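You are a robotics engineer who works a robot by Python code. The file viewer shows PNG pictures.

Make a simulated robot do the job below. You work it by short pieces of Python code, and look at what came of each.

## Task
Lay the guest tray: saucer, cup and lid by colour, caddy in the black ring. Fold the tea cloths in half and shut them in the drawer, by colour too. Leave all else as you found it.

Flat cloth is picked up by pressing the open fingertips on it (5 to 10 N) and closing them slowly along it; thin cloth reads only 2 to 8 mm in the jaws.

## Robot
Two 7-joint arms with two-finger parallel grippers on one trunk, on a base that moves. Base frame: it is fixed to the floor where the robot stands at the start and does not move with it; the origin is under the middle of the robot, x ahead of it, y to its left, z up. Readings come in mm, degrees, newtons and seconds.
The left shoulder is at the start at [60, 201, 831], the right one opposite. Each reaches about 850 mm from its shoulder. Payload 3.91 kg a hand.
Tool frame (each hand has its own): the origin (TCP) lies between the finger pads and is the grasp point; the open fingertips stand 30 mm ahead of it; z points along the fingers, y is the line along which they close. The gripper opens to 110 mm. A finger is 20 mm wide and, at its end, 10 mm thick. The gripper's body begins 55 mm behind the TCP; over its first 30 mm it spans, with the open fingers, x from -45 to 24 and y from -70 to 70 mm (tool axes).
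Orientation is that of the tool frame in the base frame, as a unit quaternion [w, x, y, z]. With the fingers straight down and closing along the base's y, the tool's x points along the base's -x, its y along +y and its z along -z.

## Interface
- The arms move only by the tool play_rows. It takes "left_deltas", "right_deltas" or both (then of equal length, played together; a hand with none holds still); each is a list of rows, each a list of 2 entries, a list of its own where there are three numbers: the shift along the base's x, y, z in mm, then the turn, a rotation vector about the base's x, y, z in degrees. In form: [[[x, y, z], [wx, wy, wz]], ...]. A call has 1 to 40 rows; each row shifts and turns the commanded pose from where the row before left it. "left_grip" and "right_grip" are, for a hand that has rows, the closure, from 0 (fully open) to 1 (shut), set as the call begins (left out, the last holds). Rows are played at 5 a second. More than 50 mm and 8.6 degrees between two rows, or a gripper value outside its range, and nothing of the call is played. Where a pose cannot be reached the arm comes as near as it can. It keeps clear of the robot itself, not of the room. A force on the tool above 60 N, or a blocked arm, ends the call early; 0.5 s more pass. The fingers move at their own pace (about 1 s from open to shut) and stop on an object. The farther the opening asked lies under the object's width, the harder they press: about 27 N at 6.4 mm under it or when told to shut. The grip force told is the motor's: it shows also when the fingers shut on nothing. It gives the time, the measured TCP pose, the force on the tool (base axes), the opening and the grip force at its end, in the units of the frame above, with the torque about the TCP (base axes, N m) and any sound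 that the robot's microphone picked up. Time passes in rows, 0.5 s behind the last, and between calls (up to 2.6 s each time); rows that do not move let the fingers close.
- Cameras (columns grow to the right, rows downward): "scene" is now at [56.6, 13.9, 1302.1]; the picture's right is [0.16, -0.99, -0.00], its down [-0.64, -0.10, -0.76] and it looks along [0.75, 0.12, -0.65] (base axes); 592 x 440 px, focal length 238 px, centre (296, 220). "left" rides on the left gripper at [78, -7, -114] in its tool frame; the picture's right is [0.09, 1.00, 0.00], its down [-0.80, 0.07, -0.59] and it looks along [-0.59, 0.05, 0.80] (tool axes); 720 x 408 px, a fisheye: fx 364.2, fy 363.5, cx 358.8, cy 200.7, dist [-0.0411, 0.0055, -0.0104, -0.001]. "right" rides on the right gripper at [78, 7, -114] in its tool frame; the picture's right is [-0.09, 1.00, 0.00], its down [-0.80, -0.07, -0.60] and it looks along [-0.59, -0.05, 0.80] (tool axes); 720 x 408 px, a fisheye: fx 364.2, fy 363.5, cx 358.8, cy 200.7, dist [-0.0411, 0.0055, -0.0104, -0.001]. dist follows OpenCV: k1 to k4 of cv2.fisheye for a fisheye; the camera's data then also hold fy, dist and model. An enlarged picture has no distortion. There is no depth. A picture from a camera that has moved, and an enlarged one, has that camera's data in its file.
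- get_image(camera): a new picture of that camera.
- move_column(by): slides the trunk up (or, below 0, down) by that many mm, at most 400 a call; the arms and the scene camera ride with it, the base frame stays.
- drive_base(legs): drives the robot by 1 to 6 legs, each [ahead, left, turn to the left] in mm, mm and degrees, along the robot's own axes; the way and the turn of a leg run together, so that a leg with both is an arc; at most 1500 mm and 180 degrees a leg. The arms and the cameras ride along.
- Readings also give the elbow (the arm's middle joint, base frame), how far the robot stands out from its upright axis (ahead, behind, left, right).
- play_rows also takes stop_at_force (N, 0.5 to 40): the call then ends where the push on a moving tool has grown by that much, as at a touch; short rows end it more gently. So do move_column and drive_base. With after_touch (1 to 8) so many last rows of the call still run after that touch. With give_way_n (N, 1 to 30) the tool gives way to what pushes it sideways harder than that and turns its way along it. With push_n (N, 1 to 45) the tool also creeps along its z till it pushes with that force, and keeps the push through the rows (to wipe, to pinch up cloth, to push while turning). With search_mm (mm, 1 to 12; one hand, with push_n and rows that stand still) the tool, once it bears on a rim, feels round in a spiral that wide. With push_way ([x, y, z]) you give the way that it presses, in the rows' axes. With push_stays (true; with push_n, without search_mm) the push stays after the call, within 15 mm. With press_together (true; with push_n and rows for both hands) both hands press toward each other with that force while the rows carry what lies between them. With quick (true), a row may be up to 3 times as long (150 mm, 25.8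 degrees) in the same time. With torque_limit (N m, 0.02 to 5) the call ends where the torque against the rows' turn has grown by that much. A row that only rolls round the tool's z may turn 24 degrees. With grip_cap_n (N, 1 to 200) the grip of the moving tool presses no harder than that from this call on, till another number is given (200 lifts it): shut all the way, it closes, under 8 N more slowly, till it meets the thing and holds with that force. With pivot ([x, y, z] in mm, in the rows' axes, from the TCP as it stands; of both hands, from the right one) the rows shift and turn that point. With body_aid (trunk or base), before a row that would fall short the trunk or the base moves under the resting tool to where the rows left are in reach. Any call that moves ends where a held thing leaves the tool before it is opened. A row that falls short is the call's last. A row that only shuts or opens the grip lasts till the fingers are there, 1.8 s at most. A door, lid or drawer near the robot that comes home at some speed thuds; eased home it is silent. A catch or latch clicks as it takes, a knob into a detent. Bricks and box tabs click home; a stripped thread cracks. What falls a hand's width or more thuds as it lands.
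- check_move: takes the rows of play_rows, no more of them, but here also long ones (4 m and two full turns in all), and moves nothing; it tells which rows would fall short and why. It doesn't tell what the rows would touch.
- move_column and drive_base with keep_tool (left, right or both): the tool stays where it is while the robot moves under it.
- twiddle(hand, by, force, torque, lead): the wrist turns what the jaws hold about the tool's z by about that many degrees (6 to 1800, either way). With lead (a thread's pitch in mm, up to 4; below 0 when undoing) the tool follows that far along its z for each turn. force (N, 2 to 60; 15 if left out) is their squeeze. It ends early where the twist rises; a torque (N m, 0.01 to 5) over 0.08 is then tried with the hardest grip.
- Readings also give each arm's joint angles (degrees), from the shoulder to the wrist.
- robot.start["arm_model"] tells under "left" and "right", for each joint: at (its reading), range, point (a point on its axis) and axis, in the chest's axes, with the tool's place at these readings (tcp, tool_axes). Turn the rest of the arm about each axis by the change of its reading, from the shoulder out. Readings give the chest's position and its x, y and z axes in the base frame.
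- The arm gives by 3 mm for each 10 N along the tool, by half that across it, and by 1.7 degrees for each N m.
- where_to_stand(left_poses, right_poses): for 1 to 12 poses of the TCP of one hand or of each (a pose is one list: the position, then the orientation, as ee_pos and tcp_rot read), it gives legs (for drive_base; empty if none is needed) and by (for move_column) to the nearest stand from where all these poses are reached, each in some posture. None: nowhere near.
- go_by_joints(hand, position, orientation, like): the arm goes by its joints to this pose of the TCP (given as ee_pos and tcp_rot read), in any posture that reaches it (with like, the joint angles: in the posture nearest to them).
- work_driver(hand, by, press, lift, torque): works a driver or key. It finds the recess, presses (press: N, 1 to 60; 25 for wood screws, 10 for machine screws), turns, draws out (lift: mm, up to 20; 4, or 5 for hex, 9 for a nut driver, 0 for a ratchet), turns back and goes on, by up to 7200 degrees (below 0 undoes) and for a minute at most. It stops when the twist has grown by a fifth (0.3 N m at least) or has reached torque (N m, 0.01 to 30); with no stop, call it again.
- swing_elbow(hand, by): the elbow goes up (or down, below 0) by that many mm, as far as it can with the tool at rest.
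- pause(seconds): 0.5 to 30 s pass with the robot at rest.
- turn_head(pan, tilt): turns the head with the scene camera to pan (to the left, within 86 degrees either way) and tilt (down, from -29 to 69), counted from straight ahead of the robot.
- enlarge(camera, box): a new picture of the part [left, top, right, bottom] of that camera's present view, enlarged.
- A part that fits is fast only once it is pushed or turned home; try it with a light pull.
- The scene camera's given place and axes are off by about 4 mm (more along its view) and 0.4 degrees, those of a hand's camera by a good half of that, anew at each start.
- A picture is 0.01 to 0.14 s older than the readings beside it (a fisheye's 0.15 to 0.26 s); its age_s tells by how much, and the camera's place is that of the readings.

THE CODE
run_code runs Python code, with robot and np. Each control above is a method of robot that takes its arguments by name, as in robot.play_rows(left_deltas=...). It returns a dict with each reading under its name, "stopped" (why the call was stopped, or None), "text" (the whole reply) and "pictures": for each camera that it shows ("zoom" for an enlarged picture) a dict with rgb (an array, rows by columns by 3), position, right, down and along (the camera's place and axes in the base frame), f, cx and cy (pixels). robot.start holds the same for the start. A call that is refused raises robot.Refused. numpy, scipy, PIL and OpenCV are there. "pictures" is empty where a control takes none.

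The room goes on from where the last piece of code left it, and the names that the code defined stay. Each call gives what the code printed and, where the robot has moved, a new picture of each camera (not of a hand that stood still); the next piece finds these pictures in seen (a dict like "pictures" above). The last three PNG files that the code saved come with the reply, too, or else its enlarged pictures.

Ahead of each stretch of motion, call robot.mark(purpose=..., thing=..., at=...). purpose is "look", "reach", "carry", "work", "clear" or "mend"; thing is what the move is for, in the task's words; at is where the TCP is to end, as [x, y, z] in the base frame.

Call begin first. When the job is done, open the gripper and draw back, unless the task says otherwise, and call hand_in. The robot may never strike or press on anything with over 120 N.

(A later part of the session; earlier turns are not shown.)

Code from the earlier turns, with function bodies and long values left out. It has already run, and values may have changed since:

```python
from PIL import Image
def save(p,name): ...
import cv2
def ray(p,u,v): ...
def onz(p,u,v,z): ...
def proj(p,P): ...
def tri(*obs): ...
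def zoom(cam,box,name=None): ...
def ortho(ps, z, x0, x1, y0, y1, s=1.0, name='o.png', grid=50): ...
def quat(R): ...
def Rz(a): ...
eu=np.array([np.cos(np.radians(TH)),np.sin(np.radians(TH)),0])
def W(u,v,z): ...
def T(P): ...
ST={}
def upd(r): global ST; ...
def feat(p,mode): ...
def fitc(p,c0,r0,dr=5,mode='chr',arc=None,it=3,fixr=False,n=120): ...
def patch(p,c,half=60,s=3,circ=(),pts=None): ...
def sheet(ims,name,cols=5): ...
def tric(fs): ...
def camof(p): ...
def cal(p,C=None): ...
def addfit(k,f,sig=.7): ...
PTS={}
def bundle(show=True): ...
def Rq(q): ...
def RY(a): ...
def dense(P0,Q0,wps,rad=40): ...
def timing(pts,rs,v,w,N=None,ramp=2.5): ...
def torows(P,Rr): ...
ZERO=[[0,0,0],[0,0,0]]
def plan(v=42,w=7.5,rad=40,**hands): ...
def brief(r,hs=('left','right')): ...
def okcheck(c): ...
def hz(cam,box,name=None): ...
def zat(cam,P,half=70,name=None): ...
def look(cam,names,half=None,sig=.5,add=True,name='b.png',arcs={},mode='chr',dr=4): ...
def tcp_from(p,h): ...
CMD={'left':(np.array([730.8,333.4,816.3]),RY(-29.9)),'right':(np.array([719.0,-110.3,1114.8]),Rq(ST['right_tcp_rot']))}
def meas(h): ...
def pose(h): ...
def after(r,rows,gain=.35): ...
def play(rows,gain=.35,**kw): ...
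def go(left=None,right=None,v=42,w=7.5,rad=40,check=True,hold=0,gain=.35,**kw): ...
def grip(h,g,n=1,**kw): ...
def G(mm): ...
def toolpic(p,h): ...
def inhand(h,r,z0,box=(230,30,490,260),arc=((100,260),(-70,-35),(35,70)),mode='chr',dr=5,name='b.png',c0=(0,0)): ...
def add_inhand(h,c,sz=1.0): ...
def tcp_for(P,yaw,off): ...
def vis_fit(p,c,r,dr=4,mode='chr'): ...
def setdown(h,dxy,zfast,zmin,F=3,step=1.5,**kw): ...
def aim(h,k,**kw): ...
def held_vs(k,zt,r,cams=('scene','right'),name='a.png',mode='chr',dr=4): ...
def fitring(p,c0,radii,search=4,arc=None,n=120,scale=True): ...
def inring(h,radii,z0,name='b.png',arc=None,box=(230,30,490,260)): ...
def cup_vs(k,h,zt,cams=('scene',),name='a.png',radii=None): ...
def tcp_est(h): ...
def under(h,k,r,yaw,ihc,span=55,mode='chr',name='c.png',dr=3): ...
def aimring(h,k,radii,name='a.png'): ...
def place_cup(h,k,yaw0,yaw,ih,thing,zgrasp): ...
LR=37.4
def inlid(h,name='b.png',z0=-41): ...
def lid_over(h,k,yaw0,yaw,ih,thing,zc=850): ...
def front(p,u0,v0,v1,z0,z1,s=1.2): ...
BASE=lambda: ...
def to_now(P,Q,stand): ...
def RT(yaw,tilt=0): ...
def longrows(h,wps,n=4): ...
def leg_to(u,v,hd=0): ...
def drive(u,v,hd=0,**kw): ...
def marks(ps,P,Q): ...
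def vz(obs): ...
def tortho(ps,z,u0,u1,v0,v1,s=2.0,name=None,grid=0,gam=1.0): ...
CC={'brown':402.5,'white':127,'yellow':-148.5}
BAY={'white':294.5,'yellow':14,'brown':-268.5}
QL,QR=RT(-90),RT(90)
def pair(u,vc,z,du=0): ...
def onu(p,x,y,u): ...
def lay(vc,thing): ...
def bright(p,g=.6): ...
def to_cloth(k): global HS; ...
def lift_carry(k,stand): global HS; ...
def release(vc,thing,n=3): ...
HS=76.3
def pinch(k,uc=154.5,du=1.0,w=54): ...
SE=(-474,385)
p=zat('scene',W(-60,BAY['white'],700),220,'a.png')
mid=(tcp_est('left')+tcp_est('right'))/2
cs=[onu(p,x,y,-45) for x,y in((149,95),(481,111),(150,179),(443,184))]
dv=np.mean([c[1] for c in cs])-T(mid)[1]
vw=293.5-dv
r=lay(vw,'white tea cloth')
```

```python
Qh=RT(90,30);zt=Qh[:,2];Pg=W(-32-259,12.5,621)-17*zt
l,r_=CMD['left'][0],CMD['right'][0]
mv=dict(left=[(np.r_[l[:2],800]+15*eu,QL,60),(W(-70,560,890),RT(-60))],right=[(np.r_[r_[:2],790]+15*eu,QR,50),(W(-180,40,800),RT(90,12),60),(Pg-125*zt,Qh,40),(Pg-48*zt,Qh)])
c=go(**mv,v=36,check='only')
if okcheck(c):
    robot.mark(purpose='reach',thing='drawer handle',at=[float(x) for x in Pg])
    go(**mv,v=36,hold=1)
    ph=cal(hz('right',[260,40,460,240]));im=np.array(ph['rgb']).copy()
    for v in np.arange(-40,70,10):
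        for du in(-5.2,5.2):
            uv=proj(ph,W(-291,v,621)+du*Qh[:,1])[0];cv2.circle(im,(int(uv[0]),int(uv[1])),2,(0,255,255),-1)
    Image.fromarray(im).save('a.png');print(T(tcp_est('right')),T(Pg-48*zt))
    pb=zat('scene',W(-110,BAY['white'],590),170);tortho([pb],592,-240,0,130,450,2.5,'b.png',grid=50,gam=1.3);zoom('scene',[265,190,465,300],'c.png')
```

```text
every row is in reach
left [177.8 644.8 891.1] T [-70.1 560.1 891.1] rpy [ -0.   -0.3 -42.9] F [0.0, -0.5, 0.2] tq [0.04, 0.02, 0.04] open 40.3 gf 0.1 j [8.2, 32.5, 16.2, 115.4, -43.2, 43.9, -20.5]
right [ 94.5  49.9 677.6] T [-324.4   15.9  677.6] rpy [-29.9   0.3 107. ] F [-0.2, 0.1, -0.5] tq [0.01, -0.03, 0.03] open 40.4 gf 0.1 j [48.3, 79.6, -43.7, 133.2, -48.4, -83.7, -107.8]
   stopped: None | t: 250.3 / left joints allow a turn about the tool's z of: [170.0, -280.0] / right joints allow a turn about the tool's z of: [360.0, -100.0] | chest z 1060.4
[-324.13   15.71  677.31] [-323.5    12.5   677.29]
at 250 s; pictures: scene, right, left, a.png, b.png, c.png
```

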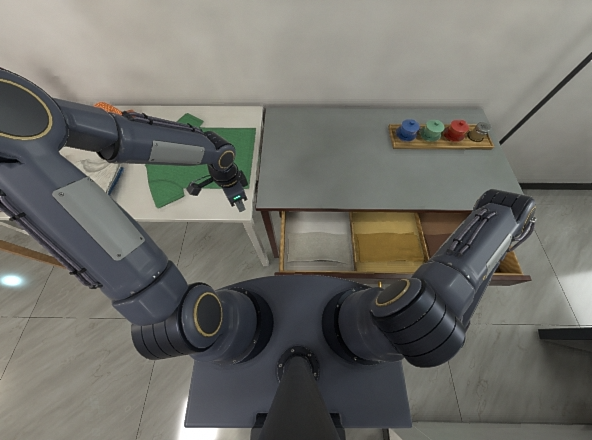

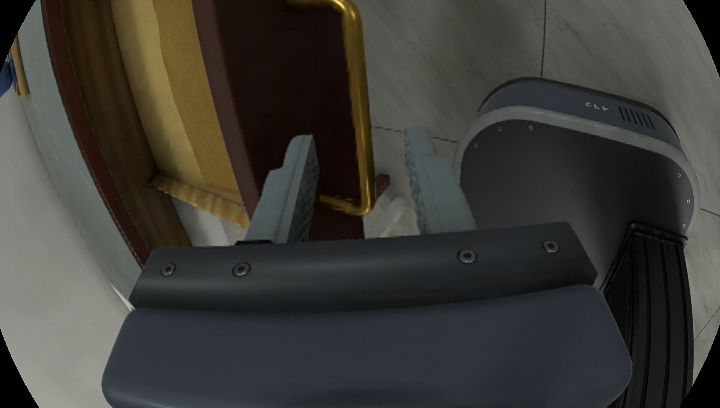

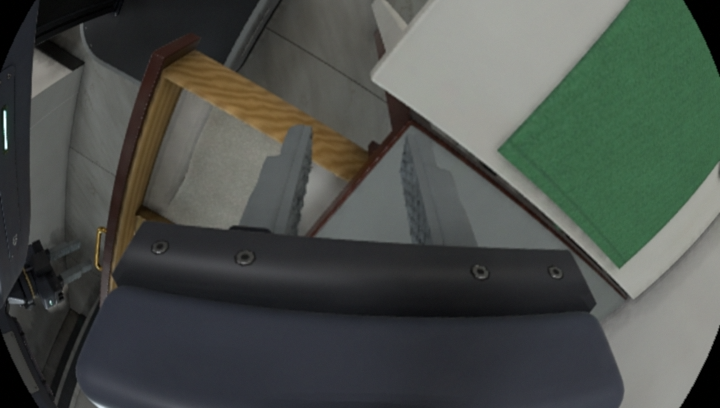

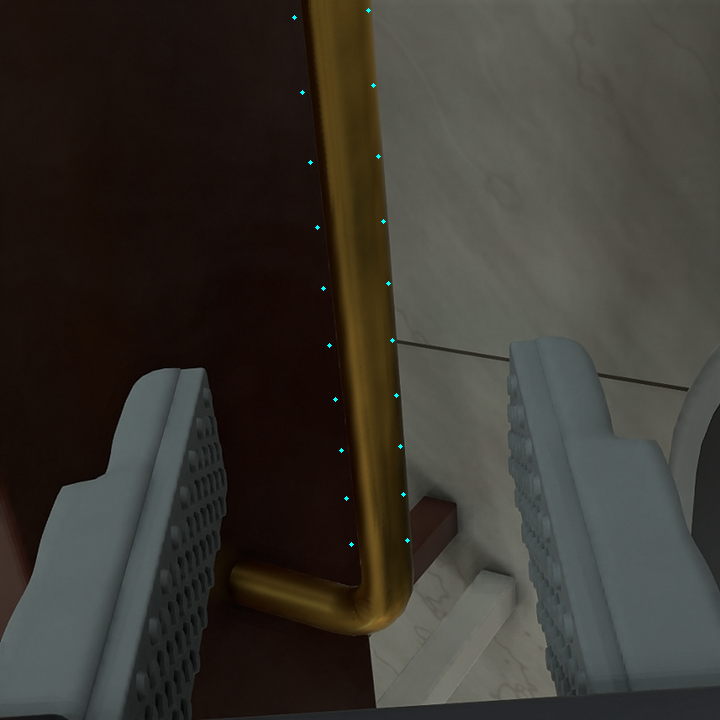

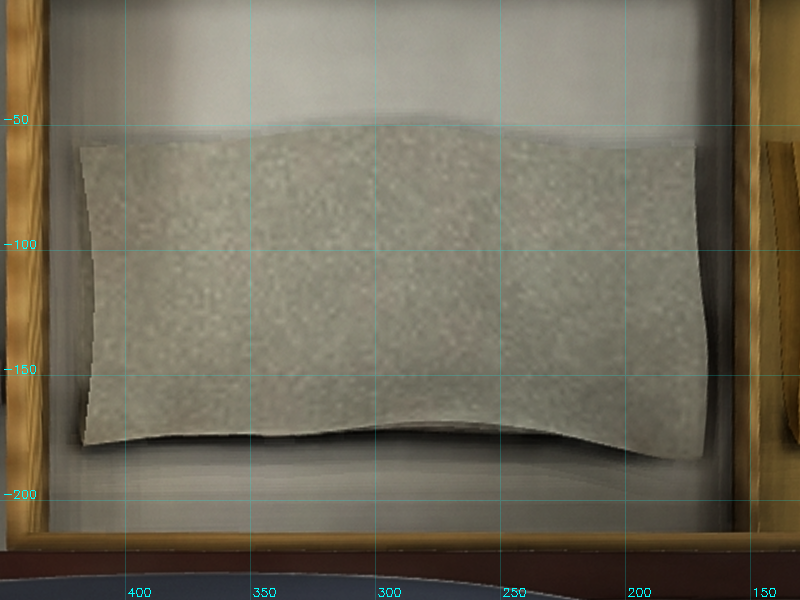

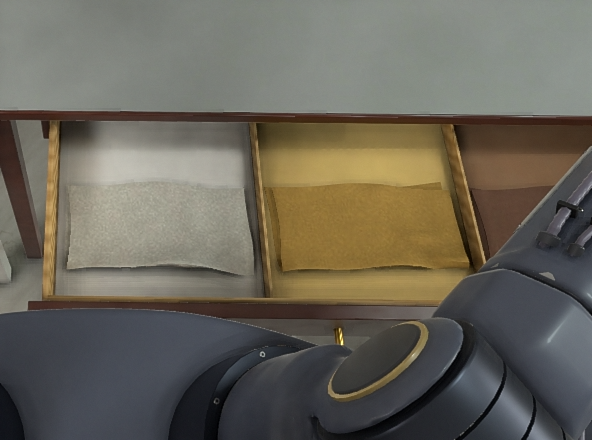

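```python
Pg=W(-291.5,12.5,621)-17*zt
r=go(right=[(Pg,Qh)],v=14,hold=1,right_grip=G(28));assert not r['stopped'] and np.linalg.norm(r['right_force'])<5
grip('right',1,grip_cap_n=25);assert 5<ST['right_opening']<13
P,Q=CMD['right']
robot.mark(purpose='work',thing='drawer',at=[float(x) for x in P+260*eu])
r=go(right=[(P+238*eu+[0,0,.3],Q)],v=16,gain=0);assert not r['stopped']
r=play({'right_deltas':[[[float(x) for x in 3*eu],[0,0,0]]]*11},gain=0,stop_at_force=10)
zoom('scene',[250,180,450,270],'a.png');
```

```text
right [118.4  53.4 636.8] T [-300.6   12.2  636.8] rpy [-29.9   0.3 107. ] F [-0.1, 0.9, -0.9] tq [0.0, -0.01, -0.03] open 28.2 gf 0.0 j [46.3, 83.0, -38.5, 126.5, -42.5, -78.5, -105.2]
   stopped: None | t: 251.8 / right joints allow a turn about the tool's z of: [360.0, -100.0] | chest z 1060.4
right [118.2  53.  637.3] T [-300.9   11.9  637.3] rpy [-30.1   0.2 107.3] F [1.0, -0.7, 2.9] tq [-0.02, -0.05, 0.05] open 9.8 gf 27.0 j [46.5, 83.0, -38.7, 126.5, -42.8, -78.8, -105.3]
   stopped: None | t: 252.6 / right joints allow a turn about the tool's z of: [360.0, -100.0] | chest z 1060.5
right [342.7 121.8 638. ] T [-66.1  11.7 638. ] rpy [-29.7   0.3 107.3] F [-4.6, -1.2, 5.7] tq [0.04, 0.09, 0.18] open 9.8 gf 27.0 j [22.0, 71.0, -26.0, 108.1, -31.4, -39.7, -86.1]
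   stopped: None | t: 256.7 / right joints allow a turn about the tool's z of: [360.0, -150.0] | chest z 1060.5
right [369.  129.9 638. ] T [-38.6  11.7 638. ] rpy [-29.5   0.2 107.5] F [-2.4, -1.2, 3.4] tq [-0.02, 0.07, 0.09] open 9.8 gf 26.9 j [20.8, 70.8, -24.9, 104.4, -31.8, -35.1, -84.0]
   stopped: stopped in row 11 (right hand): the force on the tool changed by as much as was asked; the commanded pose now lies on the row's line, as far along as the tool got | t: 259.5 / right joints allow a turn about the tool's z of: [360.0, -150.0] / heard: thud / stopped in row 11 (right hand): the force on the tool changed by as much as was asked; the commanded pose now lies on the row's line, as far along as the tool got | chest z 1060.4
at 260 s; pictures: scene, right, a.png
```

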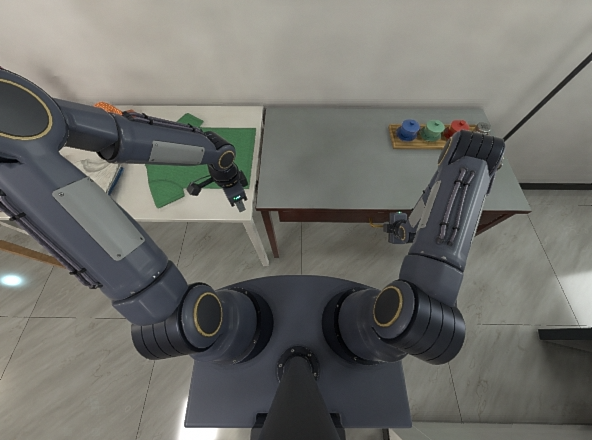

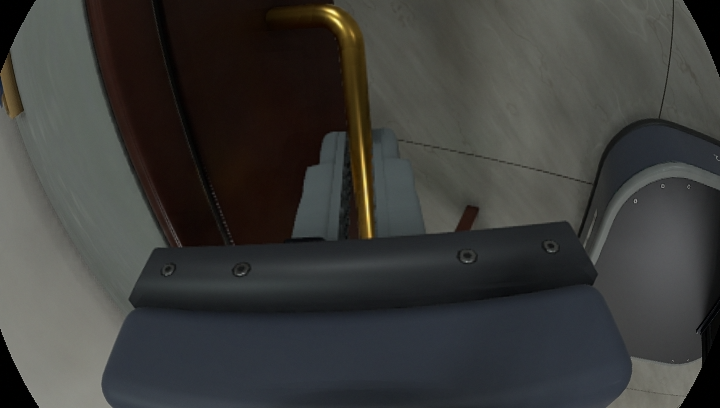

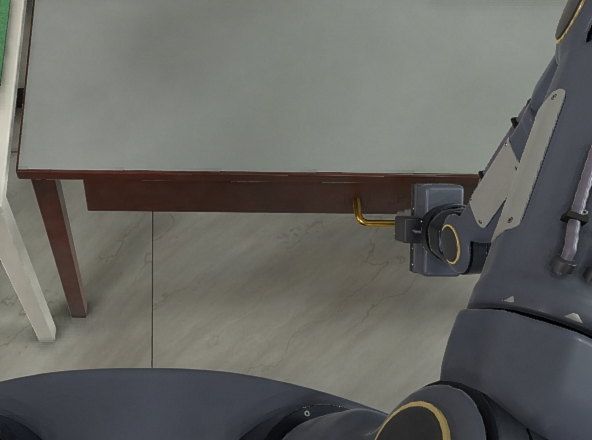

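```python
P,Q=CMD['right'];zt=Q[:,2]
robot.mark(purpose='clear',thing='drawer handle',at=[float(x) for x in W(-150,-10,850)])
grip('right',G(28))
go(right=[(P-70*zt,Q,30),(W(-150,-10,860),RT(90,15))],v=30)
pa=zoom('scene',[250,180,450,270],'a.png');e4=hz('right',[290,0,430,130],'c.png')
print('post root',T(onz(cal(pa),357,198,621)),'bend',T(onz(cal(pa),361,222,621)))
pt=zat('scene',W(371,-255,740),230,'b.png')
for k,z,r in(('Cb',767.6,LR),('Cg',767.6,LR),('Cr',767.6,LR)):
    c=np.r_[PTS[k][:2],z];p=cal(zat('scene',c,60));f=fitc(p,c,r,dr=3);print(k,f['c'][:2]-c[:2],f['r'],f['n'])
print(ST['left_opening'],ST['right_opening'])
```

```text
right [369.2 129.7 636. ] T [-38.4  11.5 636. ] rpy [-29.9   0.2 107.3] F [-0.9, 0.7, -0.2] tq [0.02, 0.02, -0.02] open 27.8 gf 0.1 j [21.0, 71.0, -24.8, 104.3, -31.7, -35.7, -84.1]
   stopped: None | t: 260.3 / right joints allow a turn about the tool's z of: [360.0, -150.0] | chest z 1060.9
right [270.5  76.3 856.9] T [-148.5  -10.6  856.9] rpy [-15.7   0.1 106.7] F [-0.2, 0.9, -0.9] tq [0.01, -0.03, 0.02] open 27.8 gf 0.1 j [55.5, 18.3, 16.6, 129.9, -53.7, 11.9, -81.6]
   stopped: None | t: 263.1 / right joints allow a turn about the tool's z of: [360.0, -110.0] | chest z 1060.1
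post root [  4.54  76.36 621.  ] bend [-32.38  75.48 621.  ]
Cb [-0.01 -0.56] 37.94187491081686 83
Cg [ 0.92 -1.28] 37.22336197861501 102
Cr [ 3.02 -0.56] 37.109762981323236 107
40.3 27.8
at 263 s; pictures: scene, right, a.png, c.png, b.png
```

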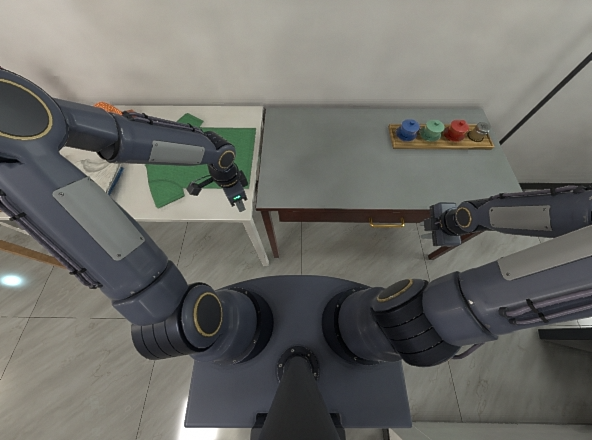

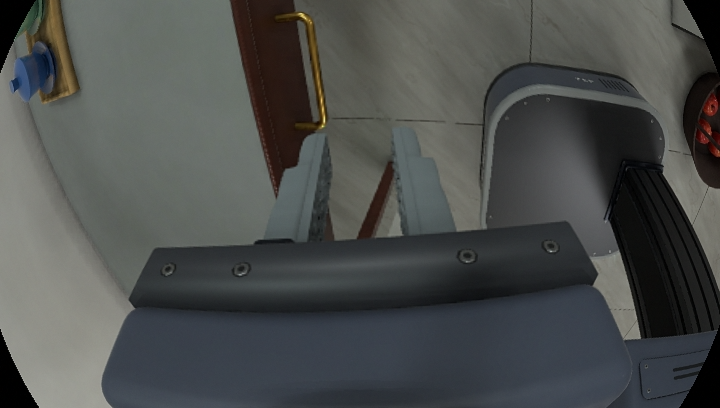

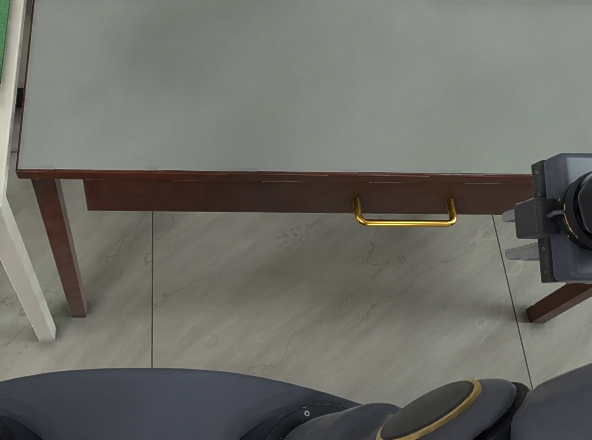

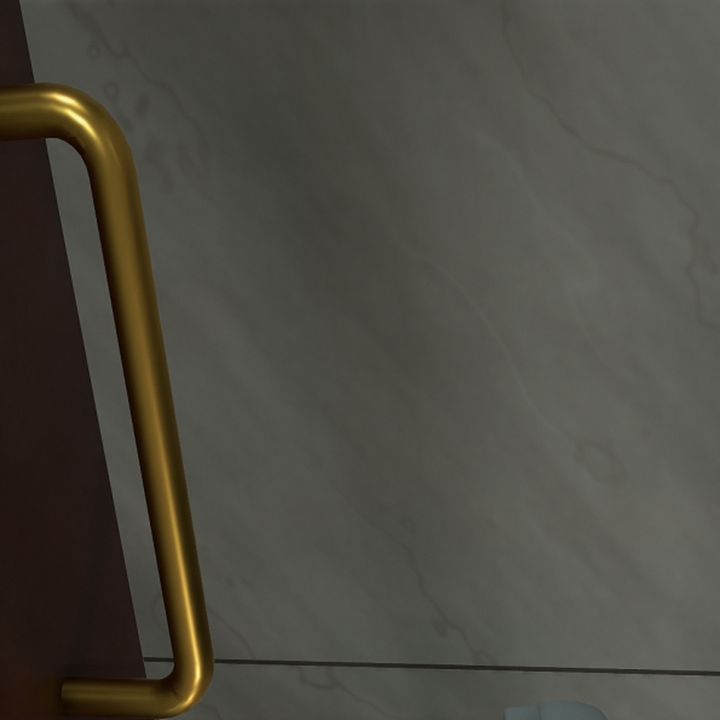

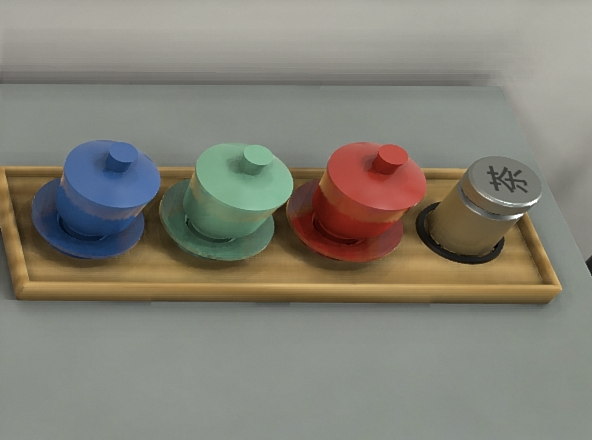

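```python
robot.mark(purpose='clear',thing='drawer handle',at=[float(x) for x in CMD['right'][0]])
grip(['left','right'],0)
zat('scene',W(371,-150,745),110,'a.png');zat('scene',W(371,-358,745),110,'b.png');
```

```text
left [177.7 645.  890.8] T [-70.1 560.3 890.8] rpy [  0.   -0.1 -43. ] F [-0.1, 0.3, -0.5] tq [-0.03, -0.01, 0.02] open 110.3 gf 0.1 j [8.1, 32.5, 16.1, 115.4, -43.3, 44.0, -20.4]
right [270.9  76.4 857.3] T [-148.   -10.6  857.3] rpy [-15.4  -0.  106.7] F [0.9, 0.4, 0.5] tq [-0.02, 0.03, 0.01] open 109.8 gf 0.1 j [55.8, 18.3, 17.2, 129.7, -53.0, 12.5, -82.1]
   stopped: None | t: 264.4 / left joints allow a turn about the tool's z of: [170.0, -280.0] / right joints allow a turn about the tool's z of: [360.0, -110.0] | chest z 1060.1
at 264 s; pictures: scene, right, left, a.png, b.png
```

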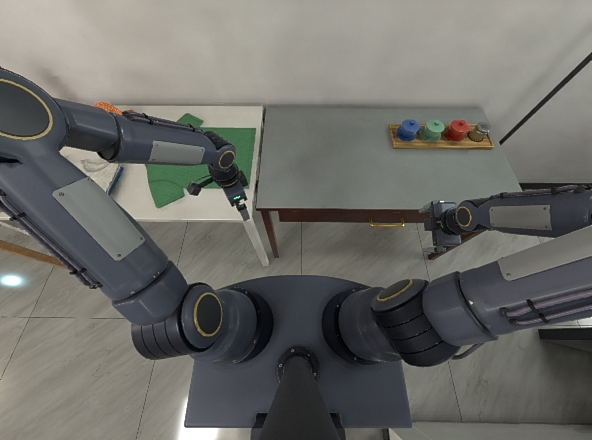

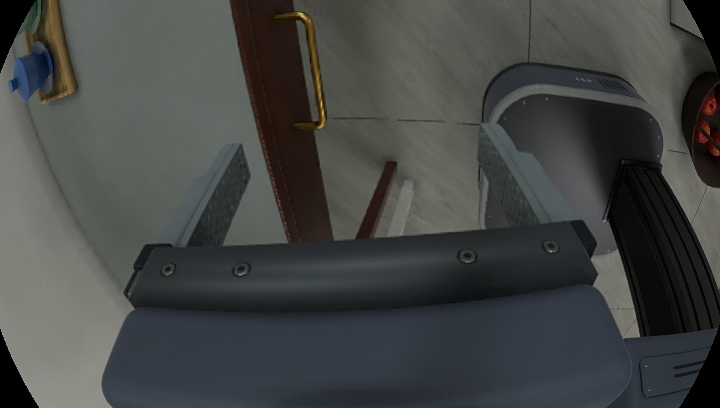

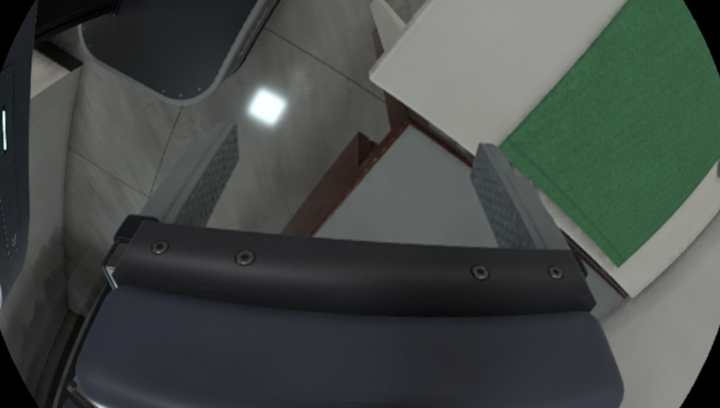

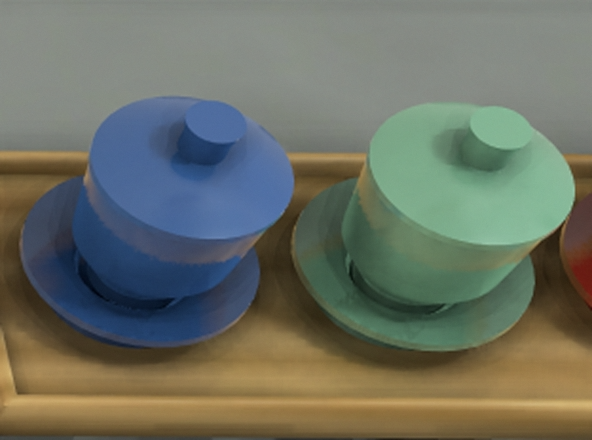

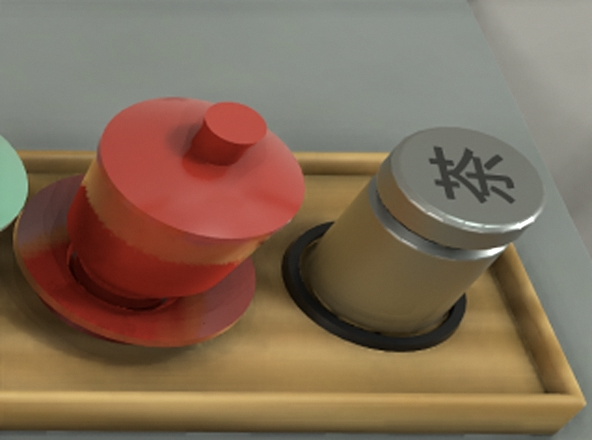

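Request:
hand_in()

```text
Handed in.
```

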